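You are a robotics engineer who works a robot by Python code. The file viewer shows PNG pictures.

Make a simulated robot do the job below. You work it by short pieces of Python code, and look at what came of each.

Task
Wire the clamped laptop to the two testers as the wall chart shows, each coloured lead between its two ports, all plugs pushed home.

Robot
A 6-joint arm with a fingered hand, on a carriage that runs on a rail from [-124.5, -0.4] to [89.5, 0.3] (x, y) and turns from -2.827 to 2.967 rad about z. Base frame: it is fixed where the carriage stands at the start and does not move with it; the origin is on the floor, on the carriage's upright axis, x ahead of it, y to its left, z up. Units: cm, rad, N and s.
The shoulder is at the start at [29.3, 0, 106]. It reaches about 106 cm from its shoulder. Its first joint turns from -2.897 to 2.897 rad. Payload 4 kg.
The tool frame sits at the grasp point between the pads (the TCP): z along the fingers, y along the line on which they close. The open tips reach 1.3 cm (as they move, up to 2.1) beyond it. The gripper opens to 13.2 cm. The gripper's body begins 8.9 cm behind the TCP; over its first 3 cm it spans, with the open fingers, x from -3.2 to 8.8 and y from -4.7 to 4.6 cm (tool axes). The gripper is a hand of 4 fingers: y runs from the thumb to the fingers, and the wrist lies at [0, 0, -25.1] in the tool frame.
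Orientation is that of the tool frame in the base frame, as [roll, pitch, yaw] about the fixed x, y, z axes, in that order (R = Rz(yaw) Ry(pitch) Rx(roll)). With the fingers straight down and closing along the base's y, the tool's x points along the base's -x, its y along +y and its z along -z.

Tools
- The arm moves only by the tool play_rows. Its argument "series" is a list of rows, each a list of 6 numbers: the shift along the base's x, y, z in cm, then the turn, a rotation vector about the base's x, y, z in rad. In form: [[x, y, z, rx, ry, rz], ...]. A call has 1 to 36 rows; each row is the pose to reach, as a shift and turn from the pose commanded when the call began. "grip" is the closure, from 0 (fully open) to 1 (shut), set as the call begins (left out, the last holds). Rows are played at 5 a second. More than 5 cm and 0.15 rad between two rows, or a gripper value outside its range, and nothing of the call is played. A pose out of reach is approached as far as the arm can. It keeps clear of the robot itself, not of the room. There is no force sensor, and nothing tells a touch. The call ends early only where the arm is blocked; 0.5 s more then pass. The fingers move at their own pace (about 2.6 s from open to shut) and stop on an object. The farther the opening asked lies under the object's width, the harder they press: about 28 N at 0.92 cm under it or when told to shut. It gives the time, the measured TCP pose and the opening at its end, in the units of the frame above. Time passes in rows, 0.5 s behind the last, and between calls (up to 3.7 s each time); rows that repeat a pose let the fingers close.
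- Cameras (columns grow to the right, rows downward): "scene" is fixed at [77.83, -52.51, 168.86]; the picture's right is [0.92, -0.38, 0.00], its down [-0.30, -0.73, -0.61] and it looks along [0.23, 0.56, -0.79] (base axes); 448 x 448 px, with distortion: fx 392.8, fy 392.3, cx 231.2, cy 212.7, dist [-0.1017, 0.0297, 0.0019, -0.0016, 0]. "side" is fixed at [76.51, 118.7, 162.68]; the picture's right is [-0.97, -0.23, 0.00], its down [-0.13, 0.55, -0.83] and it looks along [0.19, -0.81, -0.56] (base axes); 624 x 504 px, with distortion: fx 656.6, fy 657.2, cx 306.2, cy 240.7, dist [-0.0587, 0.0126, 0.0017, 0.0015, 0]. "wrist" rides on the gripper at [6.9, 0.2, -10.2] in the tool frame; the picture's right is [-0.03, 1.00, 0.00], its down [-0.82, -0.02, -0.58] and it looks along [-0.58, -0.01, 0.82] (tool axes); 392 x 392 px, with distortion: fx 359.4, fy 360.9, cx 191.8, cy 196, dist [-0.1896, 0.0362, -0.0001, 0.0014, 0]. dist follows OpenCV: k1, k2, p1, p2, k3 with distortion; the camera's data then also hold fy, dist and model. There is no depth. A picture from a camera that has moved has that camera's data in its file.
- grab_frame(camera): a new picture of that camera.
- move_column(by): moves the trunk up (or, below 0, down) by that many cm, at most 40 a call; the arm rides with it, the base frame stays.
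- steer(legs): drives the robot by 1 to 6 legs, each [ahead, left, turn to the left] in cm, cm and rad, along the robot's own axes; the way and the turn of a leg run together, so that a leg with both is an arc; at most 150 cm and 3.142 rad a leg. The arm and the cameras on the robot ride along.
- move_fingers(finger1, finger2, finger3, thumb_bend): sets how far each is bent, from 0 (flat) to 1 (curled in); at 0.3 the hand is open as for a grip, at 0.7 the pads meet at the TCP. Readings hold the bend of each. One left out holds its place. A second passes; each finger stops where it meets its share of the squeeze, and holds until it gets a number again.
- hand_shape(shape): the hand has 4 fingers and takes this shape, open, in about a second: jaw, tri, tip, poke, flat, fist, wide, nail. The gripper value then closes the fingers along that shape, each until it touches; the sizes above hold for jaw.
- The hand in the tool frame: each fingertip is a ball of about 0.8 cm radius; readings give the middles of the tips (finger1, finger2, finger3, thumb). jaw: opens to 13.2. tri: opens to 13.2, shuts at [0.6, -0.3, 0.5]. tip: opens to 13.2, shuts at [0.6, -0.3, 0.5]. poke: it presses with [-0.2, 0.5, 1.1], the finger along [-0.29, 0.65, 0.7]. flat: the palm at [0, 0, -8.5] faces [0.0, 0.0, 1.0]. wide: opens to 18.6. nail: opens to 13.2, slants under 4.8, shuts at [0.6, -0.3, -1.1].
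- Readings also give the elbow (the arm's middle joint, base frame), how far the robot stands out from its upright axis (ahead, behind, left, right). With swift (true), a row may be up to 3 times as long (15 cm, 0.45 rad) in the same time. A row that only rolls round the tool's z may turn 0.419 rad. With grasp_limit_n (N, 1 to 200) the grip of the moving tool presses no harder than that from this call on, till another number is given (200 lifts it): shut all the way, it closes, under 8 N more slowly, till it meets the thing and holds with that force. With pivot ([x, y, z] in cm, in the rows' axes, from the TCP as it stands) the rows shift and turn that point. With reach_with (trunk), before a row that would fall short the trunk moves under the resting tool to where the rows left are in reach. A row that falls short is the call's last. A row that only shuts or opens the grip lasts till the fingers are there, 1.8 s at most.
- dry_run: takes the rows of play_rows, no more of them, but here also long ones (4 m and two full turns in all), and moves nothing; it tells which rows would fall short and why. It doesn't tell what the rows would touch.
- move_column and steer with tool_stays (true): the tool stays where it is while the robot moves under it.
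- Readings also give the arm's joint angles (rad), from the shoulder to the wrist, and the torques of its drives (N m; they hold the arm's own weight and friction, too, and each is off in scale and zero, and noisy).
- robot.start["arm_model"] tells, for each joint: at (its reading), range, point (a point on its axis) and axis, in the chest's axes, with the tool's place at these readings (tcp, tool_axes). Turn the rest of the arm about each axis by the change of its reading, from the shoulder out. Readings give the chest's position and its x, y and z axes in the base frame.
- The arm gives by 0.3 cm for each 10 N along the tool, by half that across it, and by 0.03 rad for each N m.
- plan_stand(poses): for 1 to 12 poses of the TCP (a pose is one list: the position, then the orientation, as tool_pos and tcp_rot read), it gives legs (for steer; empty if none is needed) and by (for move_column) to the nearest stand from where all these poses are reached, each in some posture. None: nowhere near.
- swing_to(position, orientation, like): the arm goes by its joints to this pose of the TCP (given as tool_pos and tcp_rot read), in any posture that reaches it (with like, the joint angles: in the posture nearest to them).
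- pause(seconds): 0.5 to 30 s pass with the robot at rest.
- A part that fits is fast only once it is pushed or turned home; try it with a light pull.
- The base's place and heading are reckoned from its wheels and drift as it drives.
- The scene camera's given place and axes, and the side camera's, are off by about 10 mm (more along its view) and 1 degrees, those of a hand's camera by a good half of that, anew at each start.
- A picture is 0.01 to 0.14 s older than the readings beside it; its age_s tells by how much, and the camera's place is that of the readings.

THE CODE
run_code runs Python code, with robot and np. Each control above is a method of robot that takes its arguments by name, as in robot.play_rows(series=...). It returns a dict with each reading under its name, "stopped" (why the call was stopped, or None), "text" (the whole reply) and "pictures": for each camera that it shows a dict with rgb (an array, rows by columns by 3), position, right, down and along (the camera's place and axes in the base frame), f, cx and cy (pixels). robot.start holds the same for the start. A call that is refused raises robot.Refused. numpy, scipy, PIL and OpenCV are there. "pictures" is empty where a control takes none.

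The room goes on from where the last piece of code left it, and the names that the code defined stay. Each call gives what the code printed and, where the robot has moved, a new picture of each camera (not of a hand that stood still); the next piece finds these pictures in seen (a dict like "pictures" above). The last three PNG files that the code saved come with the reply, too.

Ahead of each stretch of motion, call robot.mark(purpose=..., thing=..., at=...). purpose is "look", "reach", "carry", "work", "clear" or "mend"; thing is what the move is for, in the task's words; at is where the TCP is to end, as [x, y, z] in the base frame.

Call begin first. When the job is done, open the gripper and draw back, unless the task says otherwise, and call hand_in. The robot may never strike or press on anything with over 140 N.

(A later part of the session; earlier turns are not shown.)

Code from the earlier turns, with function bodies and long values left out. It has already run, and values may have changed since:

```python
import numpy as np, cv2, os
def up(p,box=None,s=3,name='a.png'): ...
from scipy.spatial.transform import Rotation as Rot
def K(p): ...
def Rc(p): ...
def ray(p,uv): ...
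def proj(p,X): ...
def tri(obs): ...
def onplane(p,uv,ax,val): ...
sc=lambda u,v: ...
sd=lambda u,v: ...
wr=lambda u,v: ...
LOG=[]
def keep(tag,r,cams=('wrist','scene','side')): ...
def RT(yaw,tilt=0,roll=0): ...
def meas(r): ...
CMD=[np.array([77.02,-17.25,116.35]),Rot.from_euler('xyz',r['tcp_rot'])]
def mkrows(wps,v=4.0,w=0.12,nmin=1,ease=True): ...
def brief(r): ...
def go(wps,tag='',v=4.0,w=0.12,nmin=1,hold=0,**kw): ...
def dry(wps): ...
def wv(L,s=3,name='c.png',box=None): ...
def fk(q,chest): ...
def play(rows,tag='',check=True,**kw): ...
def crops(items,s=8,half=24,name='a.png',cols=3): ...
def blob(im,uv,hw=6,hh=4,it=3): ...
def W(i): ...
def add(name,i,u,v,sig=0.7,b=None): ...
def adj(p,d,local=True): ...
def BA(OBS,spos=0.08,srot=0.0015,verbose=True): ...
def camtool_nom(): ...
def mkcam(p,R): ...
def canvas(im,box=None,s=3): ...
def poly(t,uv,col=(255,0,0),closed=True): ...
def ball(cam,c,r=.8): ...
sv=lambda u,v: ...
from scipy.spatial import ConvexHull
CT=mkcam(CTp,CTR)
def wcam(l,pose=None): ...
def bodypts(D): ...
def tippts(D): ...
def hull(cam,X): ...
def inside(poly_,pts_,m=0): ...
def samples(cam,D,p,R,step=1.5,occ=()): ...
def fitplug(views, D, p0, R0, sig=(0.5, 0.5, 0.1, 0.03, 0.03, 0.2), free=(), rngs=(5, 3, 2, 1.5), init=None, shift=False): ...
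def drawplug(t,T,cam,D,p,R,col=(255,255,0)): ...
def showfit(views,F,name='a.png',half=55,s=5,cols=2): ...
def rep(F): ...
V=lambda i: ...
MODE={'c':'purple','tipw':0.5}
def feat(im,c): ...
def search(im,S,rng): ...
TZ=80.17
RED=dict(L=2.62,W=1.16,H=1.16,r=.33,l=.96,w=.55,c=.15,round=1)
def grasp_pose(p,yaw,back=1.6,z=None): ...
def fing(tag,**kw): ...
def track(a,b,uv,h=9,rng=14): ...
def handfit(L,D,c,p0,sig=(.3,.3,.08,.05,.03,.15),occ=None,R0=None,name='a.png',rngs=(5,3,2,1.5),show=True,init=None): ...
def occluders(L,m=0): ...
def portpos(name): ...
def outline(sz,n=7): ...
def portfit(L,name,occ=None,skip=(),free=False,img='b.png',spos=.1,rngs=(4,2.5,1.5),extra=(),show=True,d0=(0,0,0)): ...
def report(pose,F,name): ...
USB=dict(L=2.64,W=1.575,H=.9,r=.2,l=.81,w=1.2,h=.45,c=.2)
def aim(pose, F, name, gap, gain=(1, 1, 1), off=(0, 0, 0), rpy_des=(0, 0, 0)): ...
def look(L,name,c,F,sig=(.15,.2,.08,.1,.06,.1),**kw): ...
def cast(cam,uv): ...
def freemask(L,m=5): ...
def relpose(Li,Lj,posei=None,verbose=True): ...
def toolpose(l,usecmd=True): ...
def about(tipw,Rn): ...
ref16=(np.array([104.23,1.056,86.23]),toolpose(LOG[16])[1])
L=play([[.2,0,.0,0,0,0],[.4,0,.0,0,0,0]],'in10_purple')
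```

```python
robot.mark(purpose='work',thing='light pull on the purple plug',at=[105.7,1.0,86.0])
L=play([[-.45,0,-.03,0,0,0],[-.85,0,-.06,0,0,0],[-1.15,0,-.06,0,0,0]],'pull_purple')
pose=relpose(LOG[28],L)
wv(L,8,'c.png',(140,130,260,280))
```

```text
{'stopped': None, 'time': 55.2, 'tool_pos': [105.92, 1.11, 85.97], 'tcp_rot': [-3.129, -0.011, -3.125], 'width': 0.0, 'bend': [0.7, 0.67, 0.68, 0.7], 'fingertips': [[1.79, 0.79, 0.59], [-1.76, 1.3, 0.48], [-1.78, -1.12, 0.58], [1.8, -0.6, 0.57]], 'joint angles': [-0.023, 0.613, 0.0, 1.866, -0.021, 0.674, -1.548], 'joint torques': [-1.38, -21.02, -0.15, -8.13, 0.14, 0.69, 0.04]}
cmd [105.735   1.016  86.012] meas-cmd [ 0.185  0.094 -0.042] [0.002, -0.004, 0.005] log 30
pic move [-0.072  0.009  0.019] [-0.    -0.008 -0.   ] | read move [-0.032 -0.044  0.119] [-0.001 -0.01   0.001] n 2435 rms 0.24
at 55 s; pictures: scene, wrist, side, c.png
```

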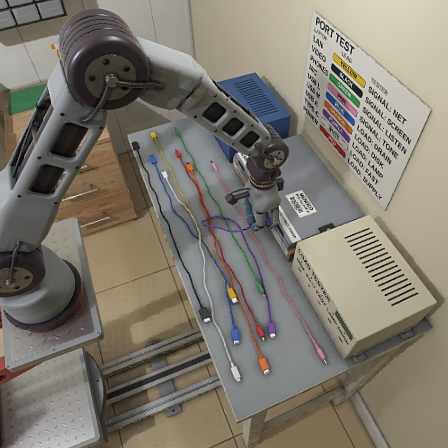

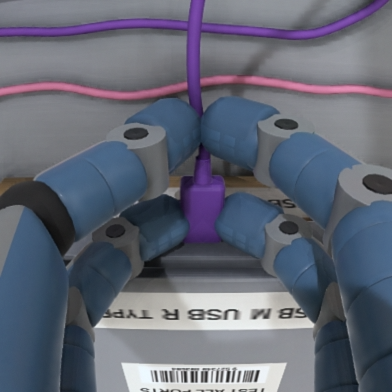

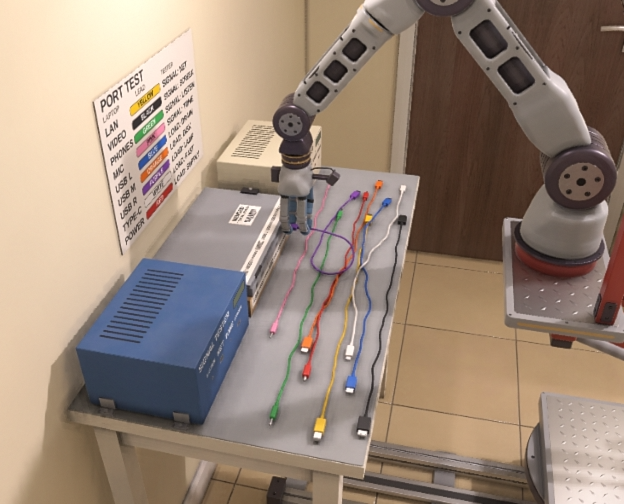

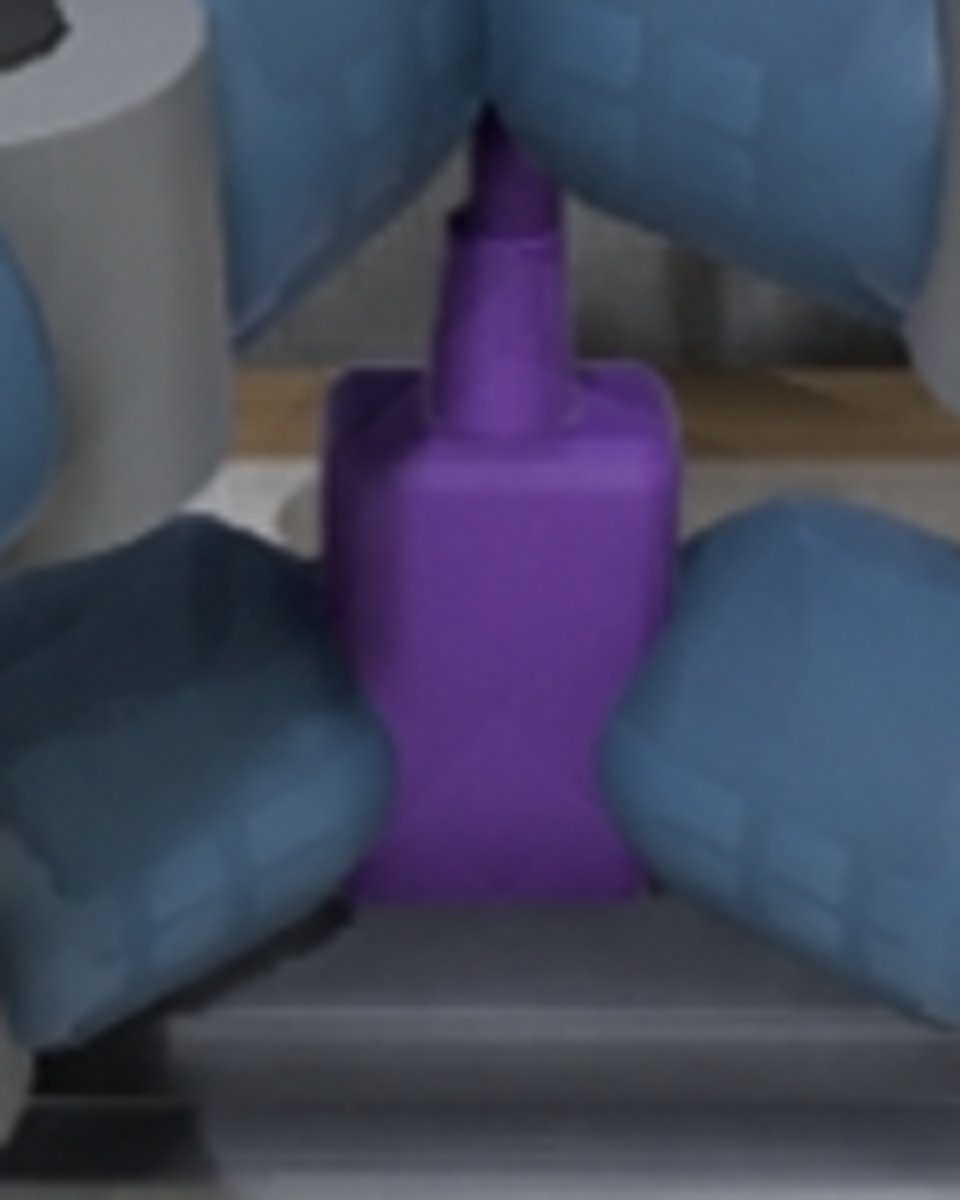

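```python
robot.mark(purpose='clear',thing='purple plug in laptop USB R',at=[104.5,1.1,89])
L=play([[.15,0,0,0,0,0]]*2+[[.1,0,.3,0,0,0],[-.1,0,1.2,0,0,0],[-.6,0,2.2,0,0,0],[-1.2,.1,3,0,0,0]],'off_purple',grip=0.83)
def seatcheck(L,name,c,D,img='a.png',**kw):
    c0,ty,f=portpos(name);pose=portfit(L,name,skip=kw.pop('skip',(name,)),**kw);MODE['c']=c;MODE['tipw']=.001
    vs=[(L['p']['wrist']['rgb'],wcam(None,pose),occluders(L))]
    F=fitplug(vs,D,c0,Rot.identity(),sig=(.3,.1,.02,.03,.03,.05),rngs=(5,3,2,1.5));showfit(vs,F,img,half=60,s=7)
    print('seat: body front - port',F['p']-c0,'rpy',F['R'].as_euler('xyz'));return F
seatcheck(L,'USBR','purple',USB)
wv(L,3,'c.png')
```

```text
{'stopped': None, 'time': 56.8, 'tool_pos': [104.37, 1.19, 89.03], 'tcp_rot': [-3.129, -0.011, -3.125], 'width': 2.31, 'bend': [0.63, 0.63, 0.63, 0.63], 'fingertips': [[1.77, 1.86, 0.49], [-1.82, 1.92, 0.43], [-1.78, -1.95, 0.43], [1.82, -1.85, 0.48]], 'joint angles': [-0.024, 0.539, 0.0, 1.901, -0.019, 0.714, -1.546], 'joint torques': [-0.5, -19.64, -0.59, -9.53, 0.1, 0.04, 0.07]}
cmd [104.535   1.116  89.012] meas-cmd [-0.165  0.074  0.018] [0.002, -0.004, 0.005] log 31
port fit: tool [104.36    1.03   89.083] shift [0. 0. 0.] sd [0.1 0.1 0.1] rot [0. 0. 0.] dsize [0. 0.] n 0 rms 0.00
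seat: body front - port [ 0.115 -0.096  0.003] rpy [ 0.002 -0.008  0.008]
at 57 s; pictures: scene, wrist, side, b.png, a.png, c.png
```

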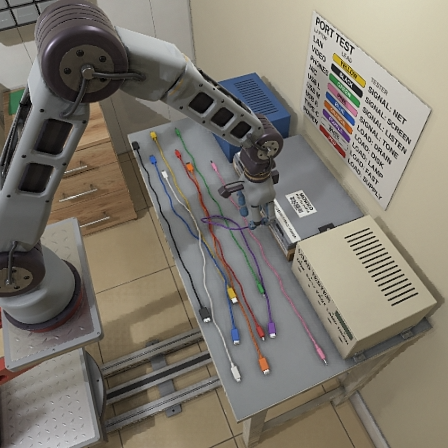

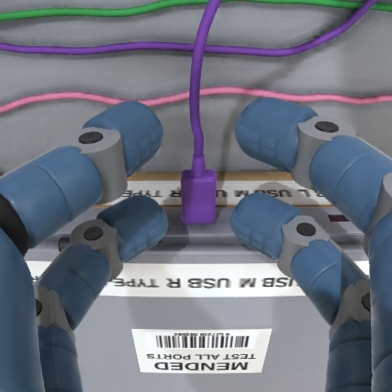

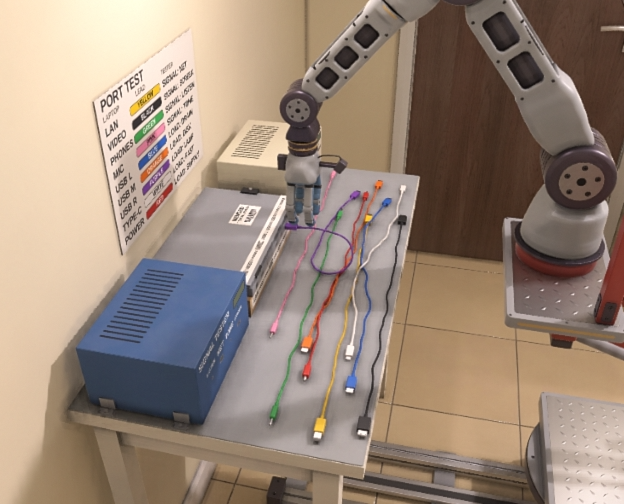

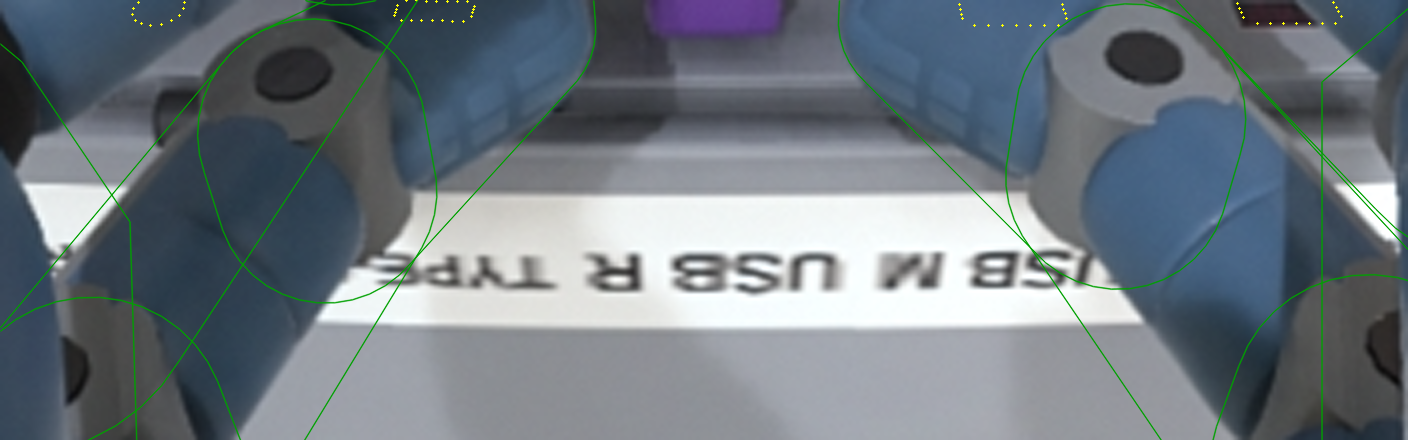

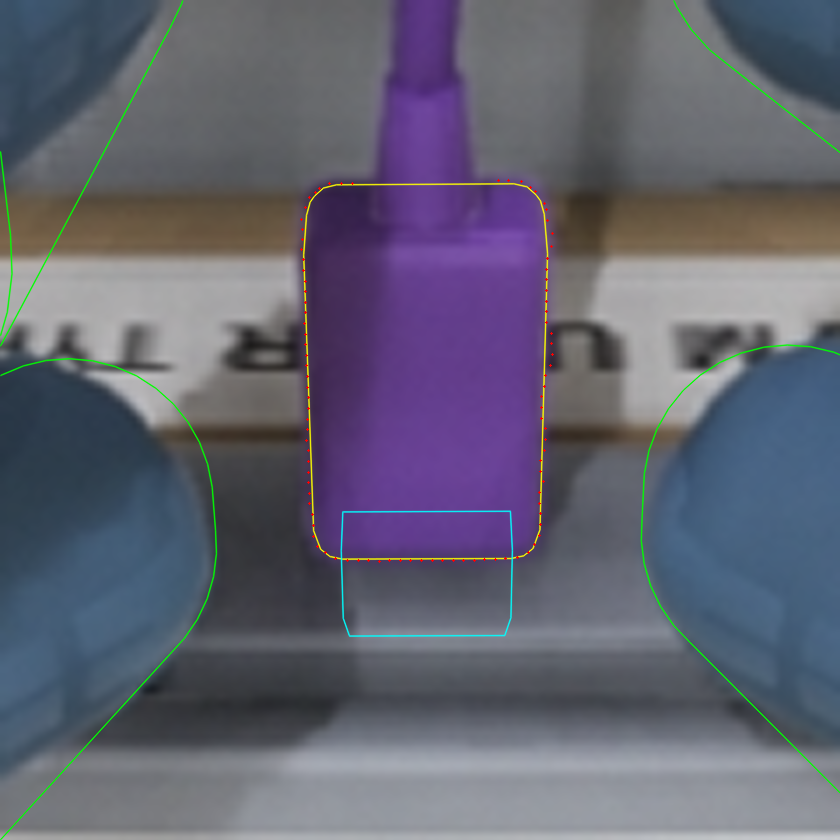

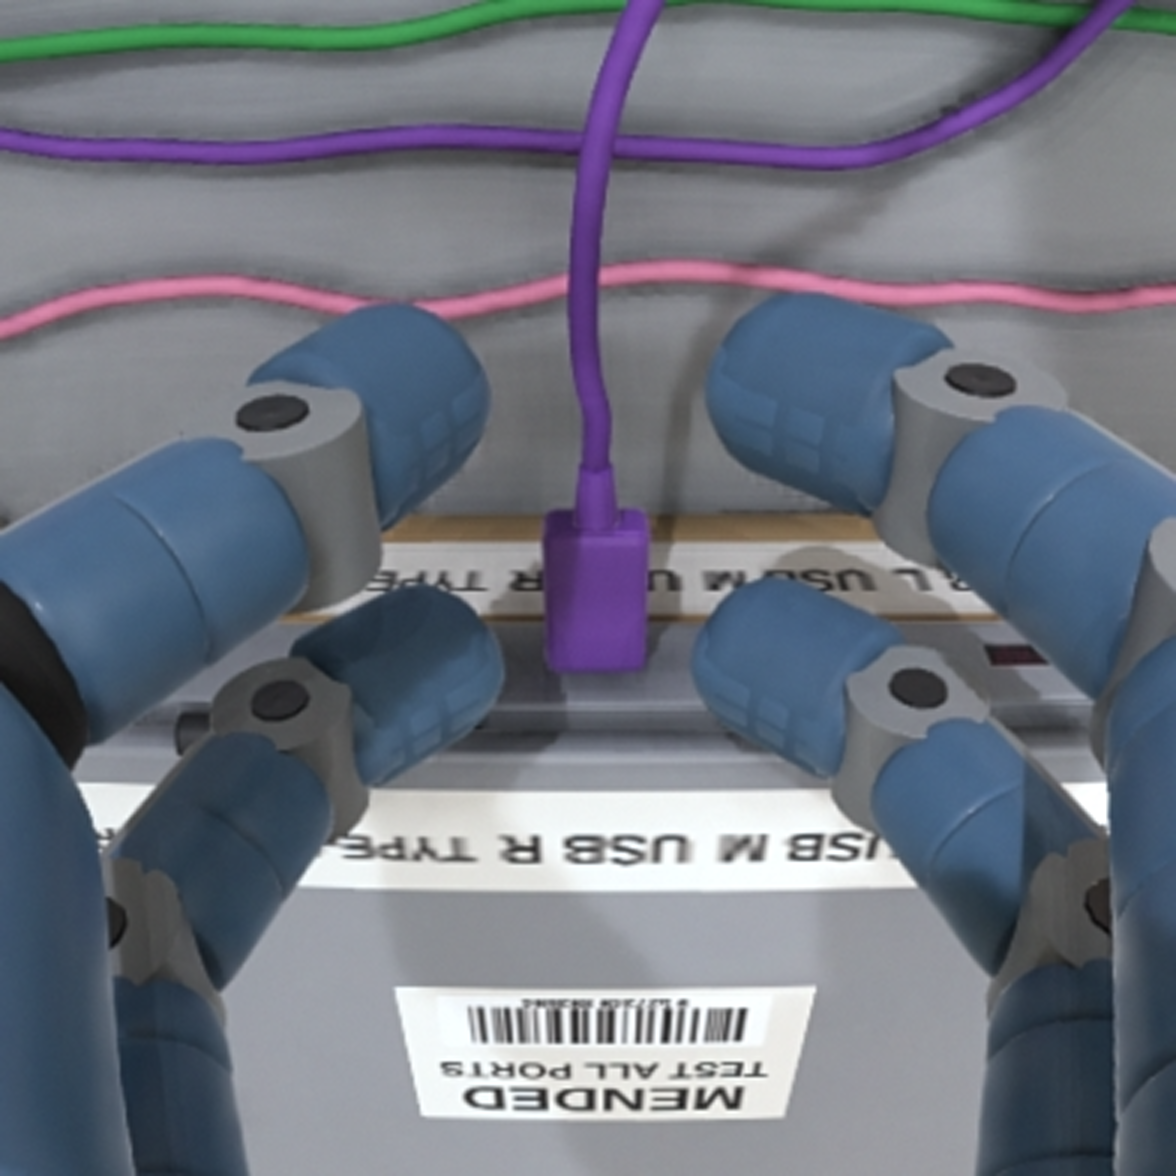

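```python
robot.mark(purpose='reach',thing='white lead, left plug',at=[88.8,29.6,84])
r=robot.hand_shape(shape='nail')
L=go([([101,8,90.5],RT(.25)),([92,24,88.5],RT(1.25)),([88.8,29.6,84],RT(np.pi/2))],'hover_white',v=3.5,grip=0.82)
wv(L,3,'c.png')
up(L['p']['side'],(280,260,420,400),7,'b.png')
```

```text
{'stopped': None, 'time': 61.4, 'tool_pos': [88.75, 29.7, 83.95], 'tcp_rot': [3.139, 0.001, -1.572], 'width': 2.35, 'bend': [0.68, 0.68, 0.68, 0.52], 'fingertips': [[1.87, 1.97, -1.12], [-1.86, 1.96, -1.1], [-1.84, -1.96, -1.08], [1.77, -2.06, -1.05]], 'joint angles': [-0.679, 0.546, 0.0, 2.093, 0.007, 0.504, -2.468], 'joint torques': [0.41, -18.97, 0.2, -7.72, 0.1, -0.09, -0.04]}
cmd [88.8 29.6 84. ] meas-cmd [-0.05  0.1  -0.05] [0.001, 0.003, -0.001] log 32
at 61 s; pictures: scene, wrist, side, c.png, b.png
```

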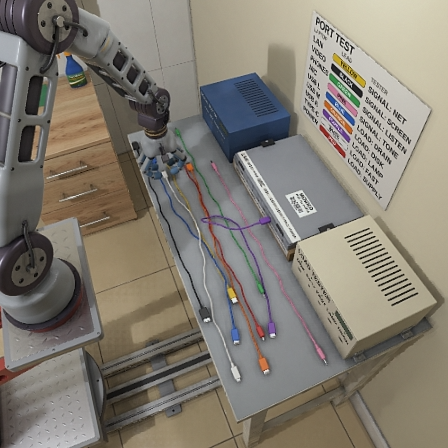

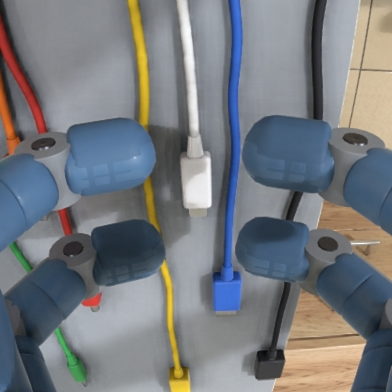

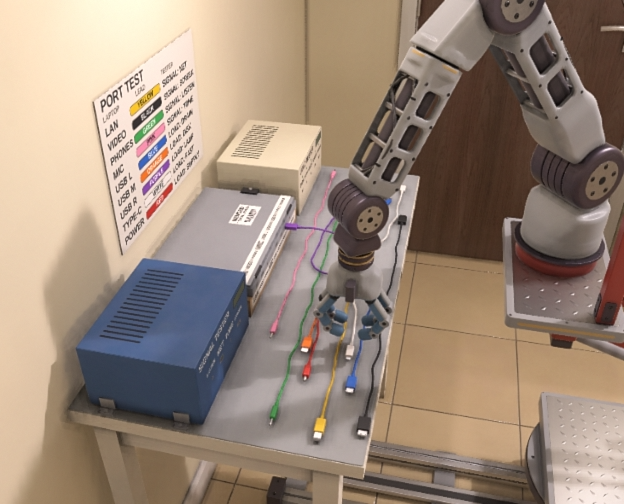

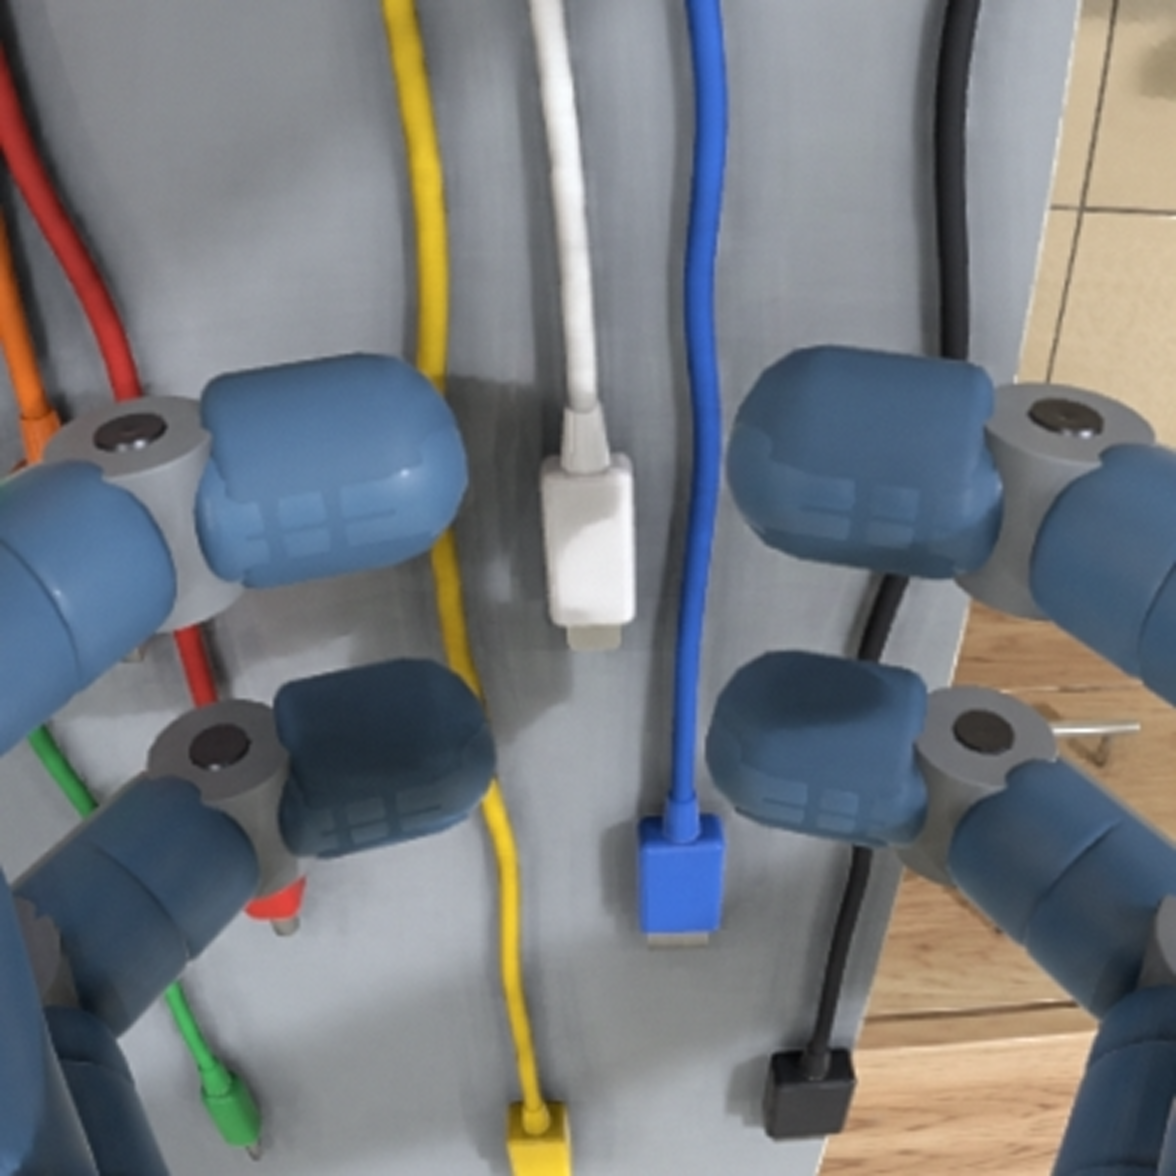

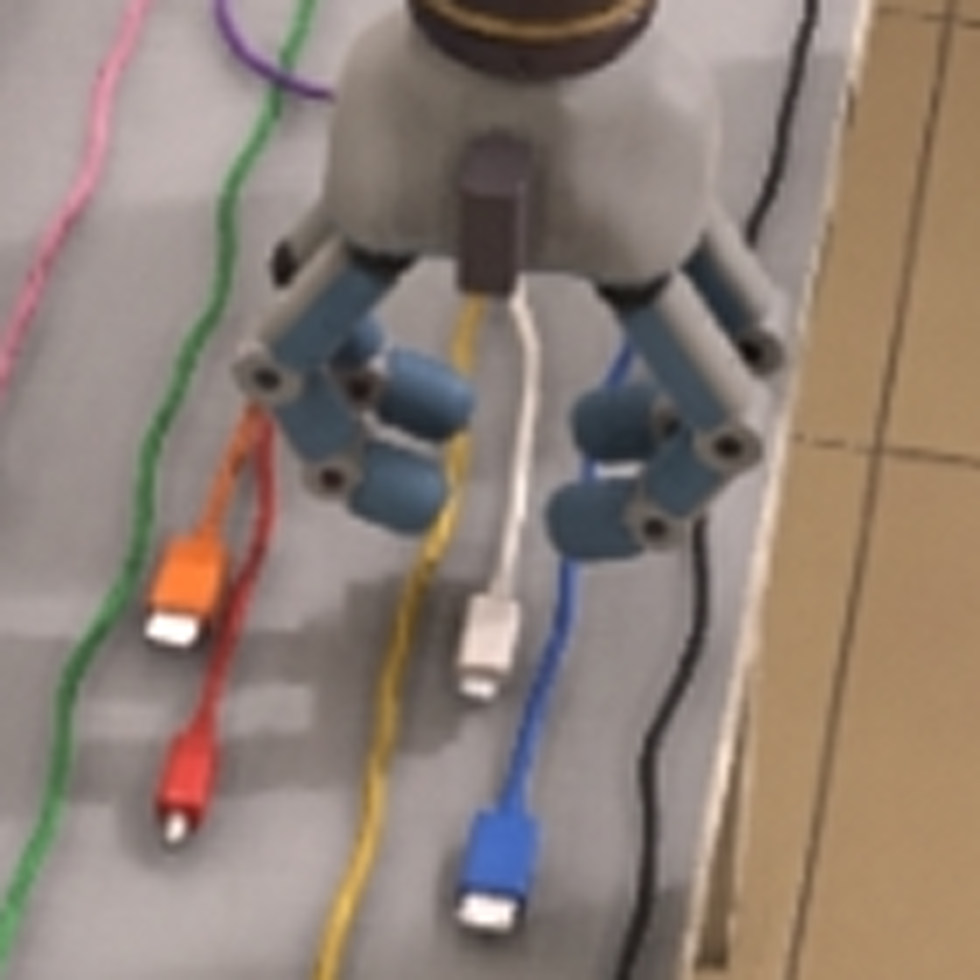

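```python
def tablefit(L,D,c,p0,yaw,z=None,name='a.png',sig=(.6,.6,.03,.005,.005,.25),rngs=(8,5,3,2,1.5),occ=None,free=(),tipw=.3):
    MODE['c']=c;MODE['tipw']=tipw;p0=np.array([p0[0],p0[1],z if z else TZ+D['H']/2+.01])
    vs=[(L['p']['wrist']['rgb'],wcam(L),occluders(L) if occ is None else occ)]
    F=fitplug(vs,D,p0,Rot.from_euler('z',yaw),sig=sig,rngs=rngs,free=free);rep(F);showfit(vs,F,name,half=55,s=6);F['yaw']=F['R'].as_euler('xyz')[2];return F
USBC=dict(L=2.6,W=1.25,H=.75,r=.2,l=.65,w=.83,h=.27,c=.15)
Fw=tablefit(L,USBC,'white',(88.7,33.0),1.6,occ=[],free=('L','W','H'),name='a.png')
Fb=tablefit(L,USB,'blue',(87.05,40.6),1.55,occ=[],name='b.png')
print(proj(wcam(L),[95.09,40.73,80.75]),wr(285,930))
g,R=grasp_pose([95.12,39.77,0],1.602,back=1.5,z=79.95);print(g)
robot.mark(purpose='reach',thing='red lead, left plug',at=g.tolist())
L=go([(g+[-1,-1,2.8],R),(g+[0,0,1.3],R),(g,R)],'down_red',v=1.6)
wv(L,3,'c.png')
```

```text
{'L': 2.692, 'W': 1.299, 'H': 0.81, 'r': 0.2, 'l': 0.65, 'w': 0.83, 'h': 0.27, 'c': 0.15} p [88.769 33.031 80.556] rpy [-0.    -0.     1.596] sd [0.07  0.009 0.03  0.005 0.005 0.006] rms 0.08
{'L': 2.64, 'W': 1.575, 'H': 0.9, 'r': 0.2, 'l': 0.81, 'w': 1.2, 'h': 0.45, 'c': 0.2} p [87.149 40.588 80.622] rpy [0.    0.    1.595] sd [0.041 0.017 0.029 0.005 0.005 0.011] rms 0.15
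[[ 95.57  309.552]] (94.66666666666667, 309.6666666666667)
[95.223 36.472 79.95 ]
{'stopped': None, 'time': 63.7, 'tool_pos': [95.19, 36.57, 79.96], 'tcp_rot': [3.135, 0.0, -1.543], 'width': 2.35, 'bend': [0.68, 0.68, 0.68, 0.52], 'fingertips': [[1.87, 1.97, -1.12], [-1.86, 1.96, -1.1], [-1.84, -1.96, -1.08], [1.77, -2.06, -1.05]], 'joint angles': [-0.702, 0.759, 0.0, 1.789, 0.007, 0.6, -2.473], 'joint torques': [-0.09, -23.29, 0.07, -8.54, 0.03, -0.09, 0.02]}
cmd [95.223 36.472 79.95 ] meas-cmd [-0.033  0.098  0.01 ] [-0.0, 0.007, -0.003] log 33
at 64 s; pictures: scene, wrist, side, a.png, b.png, c.png
```

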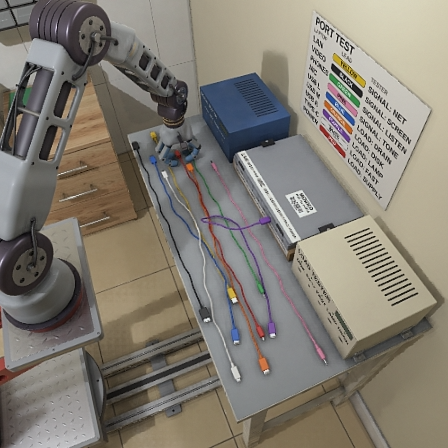

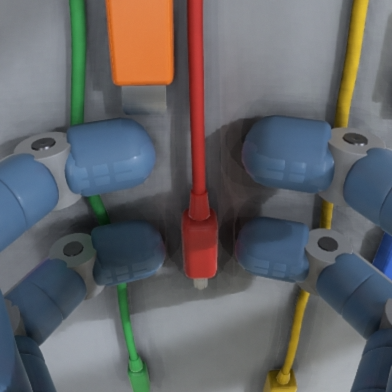

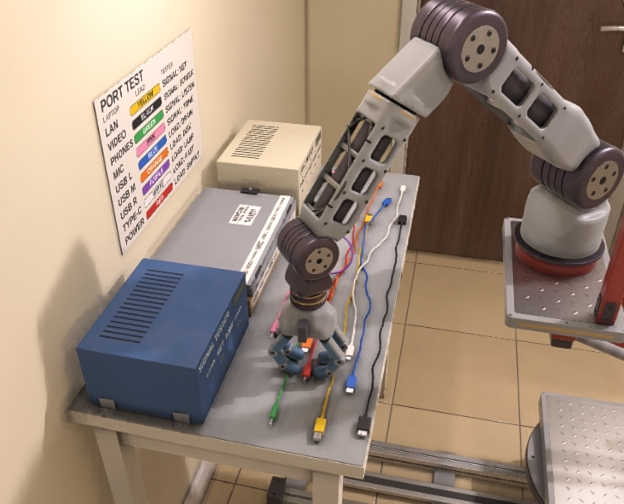

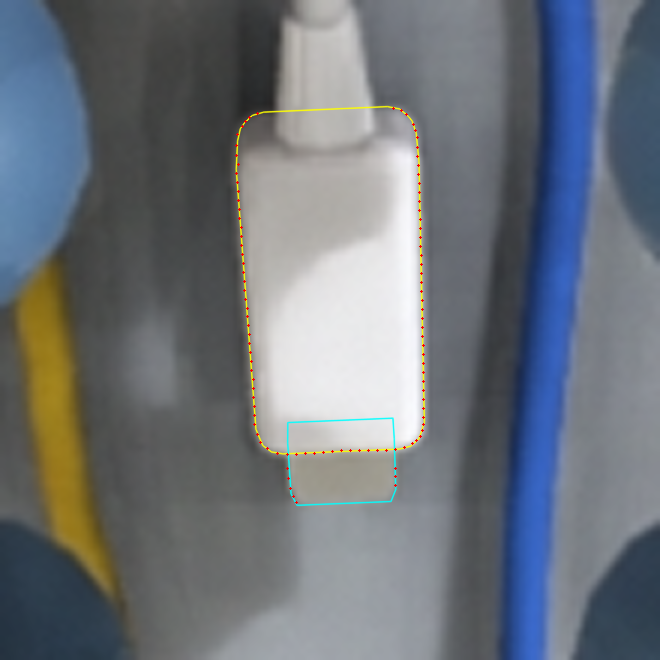

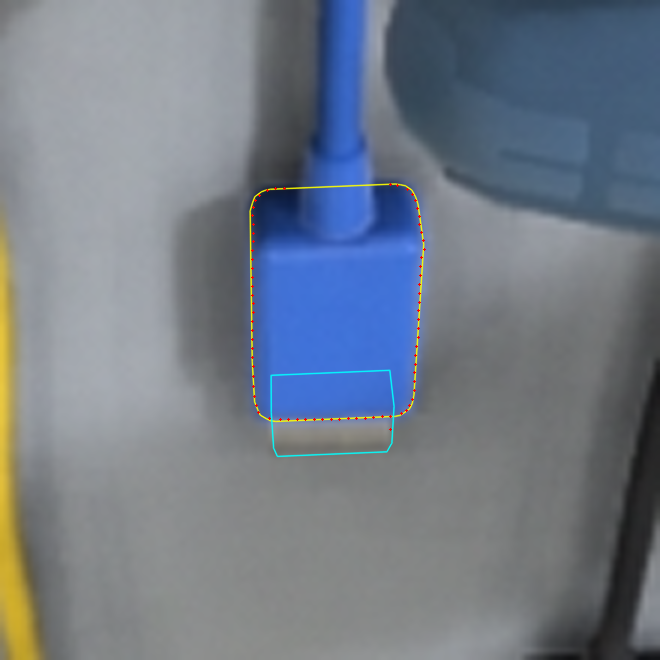

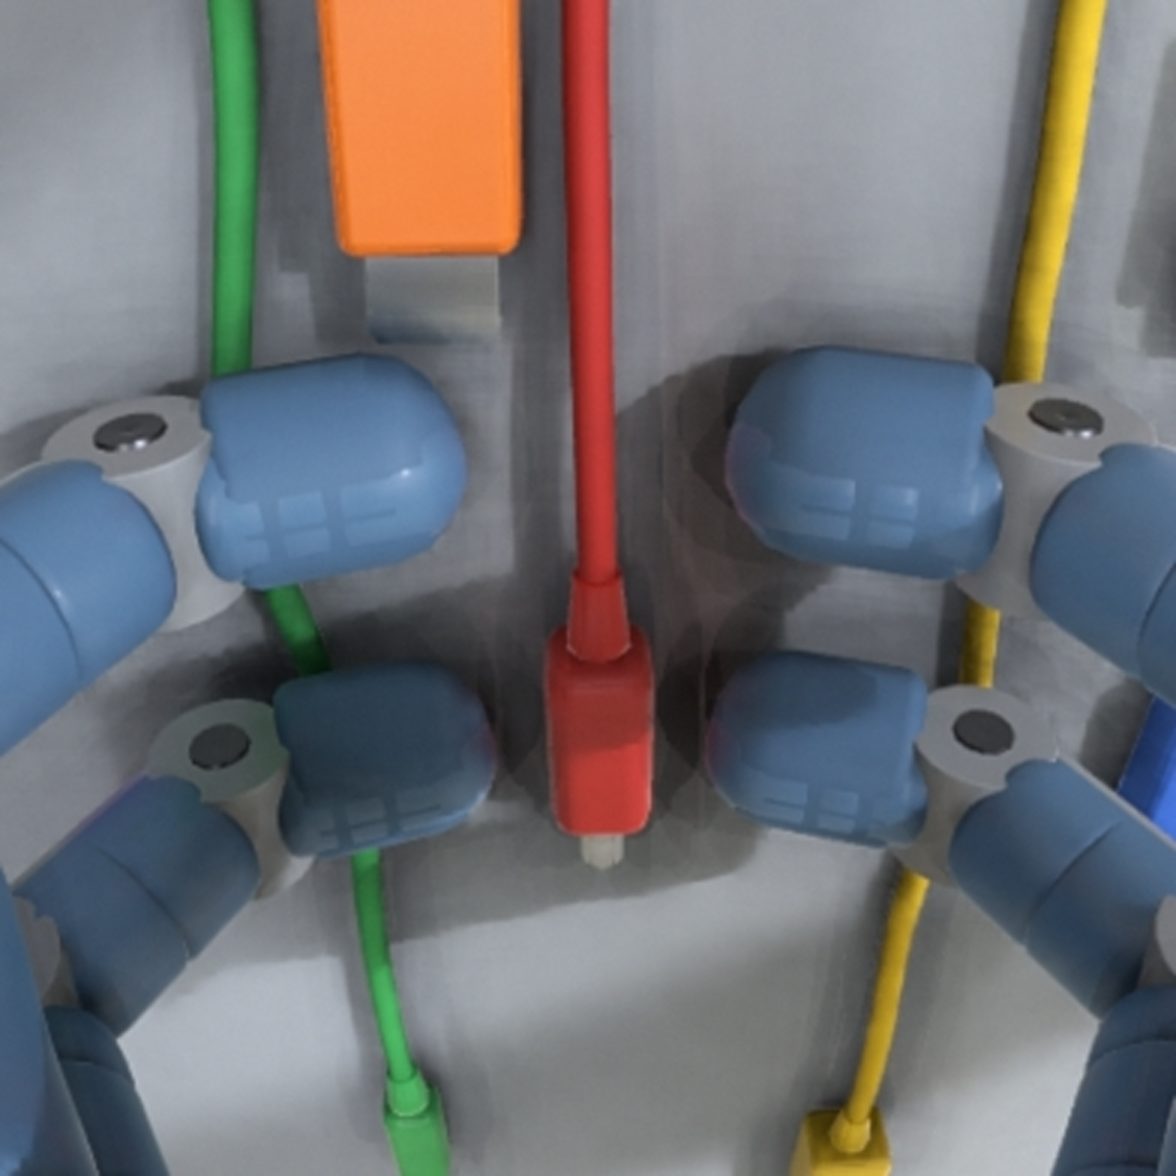

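```python
RN=RT(0).inv()
def occluders(L,m=0):
    ft=np.array(L['r']['fingertips']);out=[];nail=ft[:,2].mean()<-.5
    for k,q in enumerate(ft):
        s=1 if k<2 else -1;y=q[1]*s;x=1.8 if k in(0,3) else -1.8
        if nail: J=[(y,-1.1),(y+1.92,-2.2),(3.7+.9*y,-4.8),(3.2,-8.5)]
        else: J=[(y,.5),(y+1.47,-1.45),(2.95+.75*y,-4.5),(3.2,-8.5)] if k!=3 else [(y,.5),(y+.75,-1.9),(2.2+.75*y,-5.5),(3.2,-8.8)]
        for n,(a,b) in enumerate(zip(J[:-1],J[1:])):
            if x>0 and n==2: continue
            r=(.76 if n==0 else .9)+m
            pts_=np.vstack([ball(CT,[x+dx,s*c[0],c[1]],r if c is a else .9+m) for c in(a,b) for dx in((-.15,.15) if(n==0 and c is a) else(-.3,.3))])
            out.append(pts_[ConvexHull(pts_).vertices])
    if not nail: out+=[np.array([[-5,205],[25,230],[52,270],[56,400],[-5,400]]),np.array([[397,195],[350,235],[350,400],[397,400]])]
    return out
MODE['tipw']=.3
F0=handfit(L,RED,'red',[-3.3,0,-.8],sig=(.3,.3,.1,.02,.02,.1),occ=occluders(L),show=False)
L=play([[0,0,-.17,0,0,0]]*8,'pinch_red',grip=0.962,grasp_limit_n=5)
F=handfit(L,RED,'red',F0['p']+[0,0,-.15],sig=(.3,.3,.15,.1,.1,.1),occ=occluders(L))
wv(L,6,'c.png',(110,110,290,310))
```

```text
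in hand p [-3.318 -0.003 -0.73 ] rpy(level hand) [-0.001 -0.011  0.005] sd [0.067 0.012 0.059 0.018 0.019 0.007] rms 0.25
{'stopped': None, 'time': 65.8, 'tool_pos': [95.05, 36.48, 79.84], 'tcp_rot': [3.137, -0.001, -1.541], 'width': 0.48, 'bend': [0.75, 0.73, 0.72, 0.87], 'fingertips': [[1.73, 0.77, -1.25], [-1.79, 1.16, -0.99], [-1.78, -1.09, -0.99], [1.84, -0.89, -1.21]], 'joint angles': [-0.702, 0.761, 0.0, 1.789, 0.007, 0.595, -2.473], 'joint torques': [-0.27, -22.6, -0.19, -8.44, 0.12, -0.01, -0.06]}
cmd [95.223 36.472 79.78 ] meas-cmd [-0.173  0.008  0.06 ] [-0.001, 0.005, -0.001] log 34
in hand p [-3.35  -0.034 -0.897] rpy(level hand) [ 0.008 -0.085  0.017] sd [0.097 0.017 0.068 0.043 0.052 0.011] rms 0.18
at 66 s; pictures: scene, wrist, side, a.png, c.png
```

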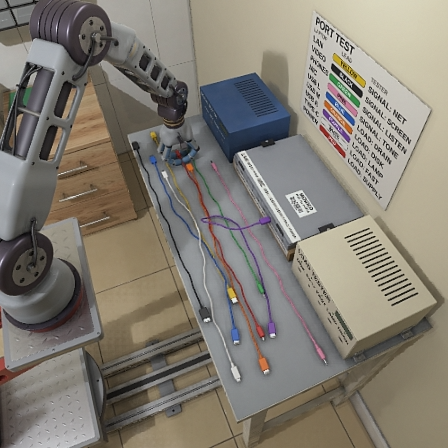

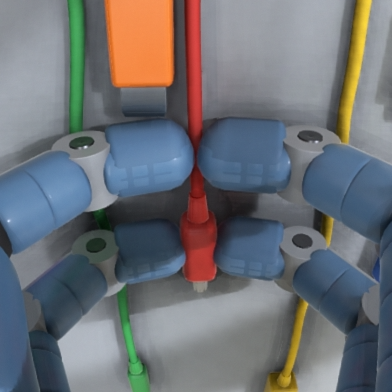

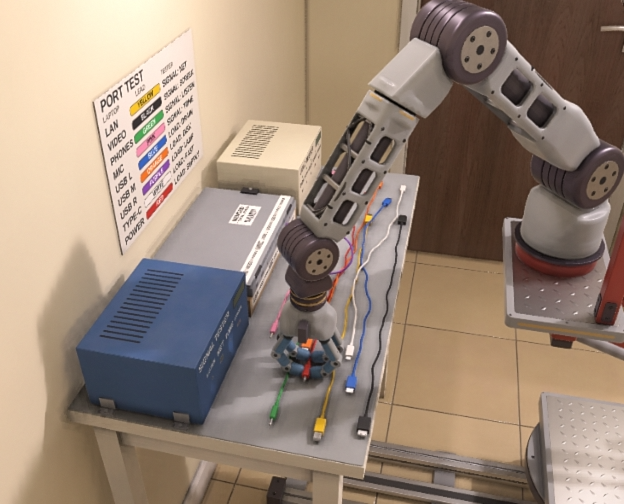

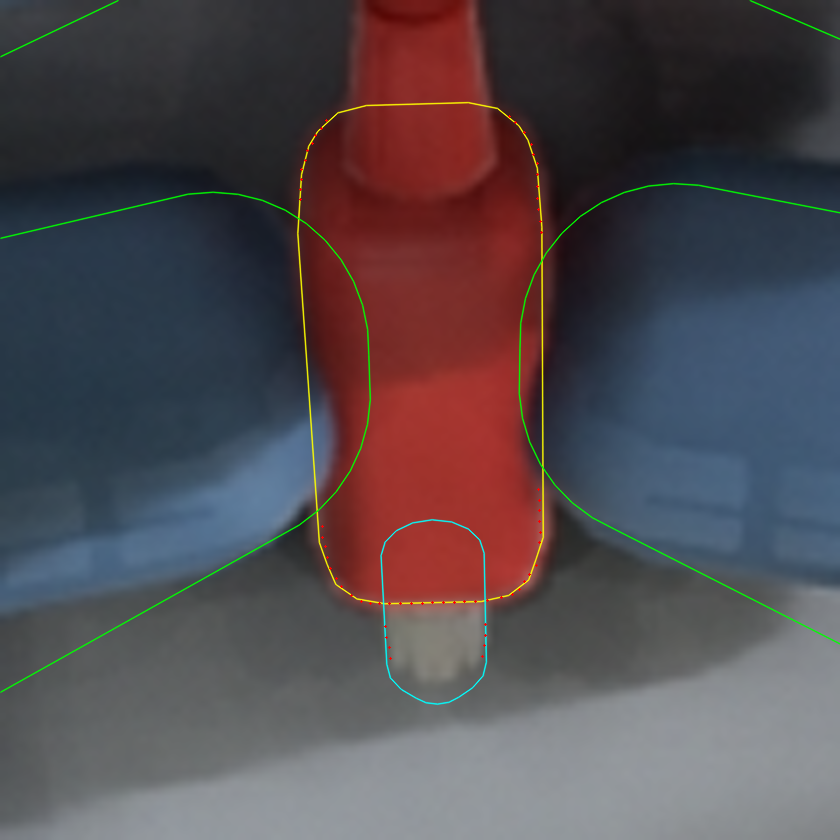

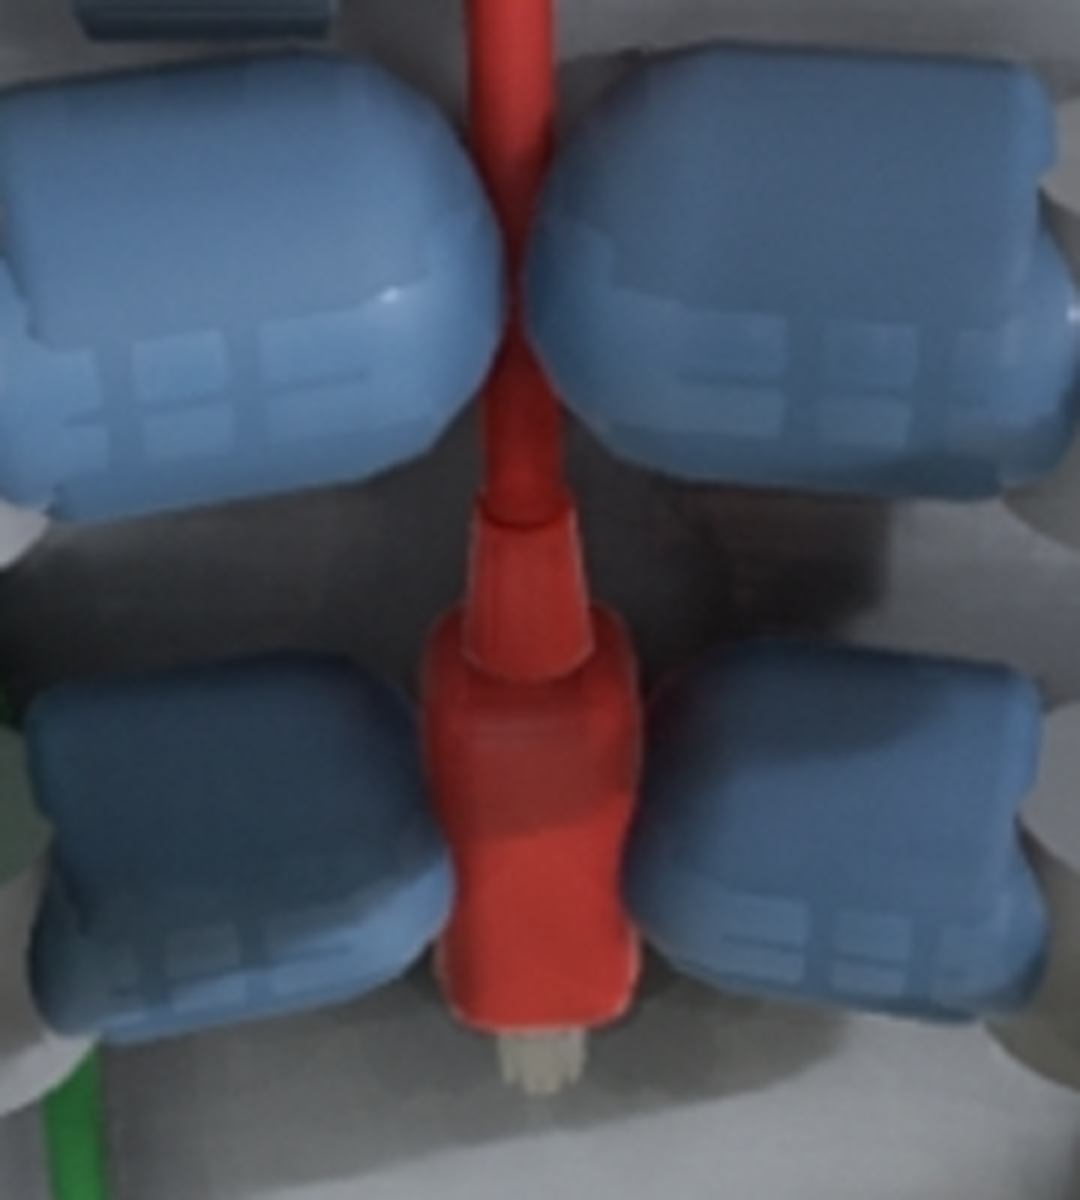

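```python
RED=dict(L=2.64,W=1.17,H=1.17,r=.33,l=.88,w=.55,c=.2,round=1)
robot.mark(purpose='carry',thing='red lead, to laptop POWER',at=[95,35.5,83.5])
L=go([(CMD[0]+[0,0,1.6],CMD[1]),(CMD[0]+[-.2,-.8,3.7],CMD[1])],'lift_red',v=1.1)
F=handfit(L,RED,'red',F['p'],sig=(.3,.3,.1,.1,.15,.1),occ=occluders(L))
wv(L,3,'c.png')
up(L['p']['side'],(250,250,400,400),7,'b.png')
```

```text
{'stopped': None, 'time': 67.5, 'tool_pos': [94.96, 35.7, 83.57], 'tcp_rot': [3.137, -0.001, -1.541], 'width': 0.57, 'bend': [0.73, 0.73, 0.73, 0.59], 'fingertips': [[1.82, 1.06, -1.04], [-1.77, 1.22, -1.11], [-1.78, -1.09, -0.99], [1.78, -1.04, -1.15]], 'joint angles': [-0.693, 0.684, 0.0, 1.812, 0.007, 0.649, -2.482], 'joint torques': [0.02, -21.11, -0.19, -9.57, 0.01, 0.01, -0.01]}
cmd [95.023 35.672 83.48 ] meas-cmd [-0.063  0.028  0.09 ] [-0.001, 0.005, -0.001] log 35
in hand p [-3.46   0.025 -0.837] rpy(level hand) [ 0.028 -0.103  0.012] sd [0.077 0.013 0.051 0.035 0.047 0.009] rms 0.17
at 68 s; pictures: scene, wrist, side, a.png, c.png, b.png
```

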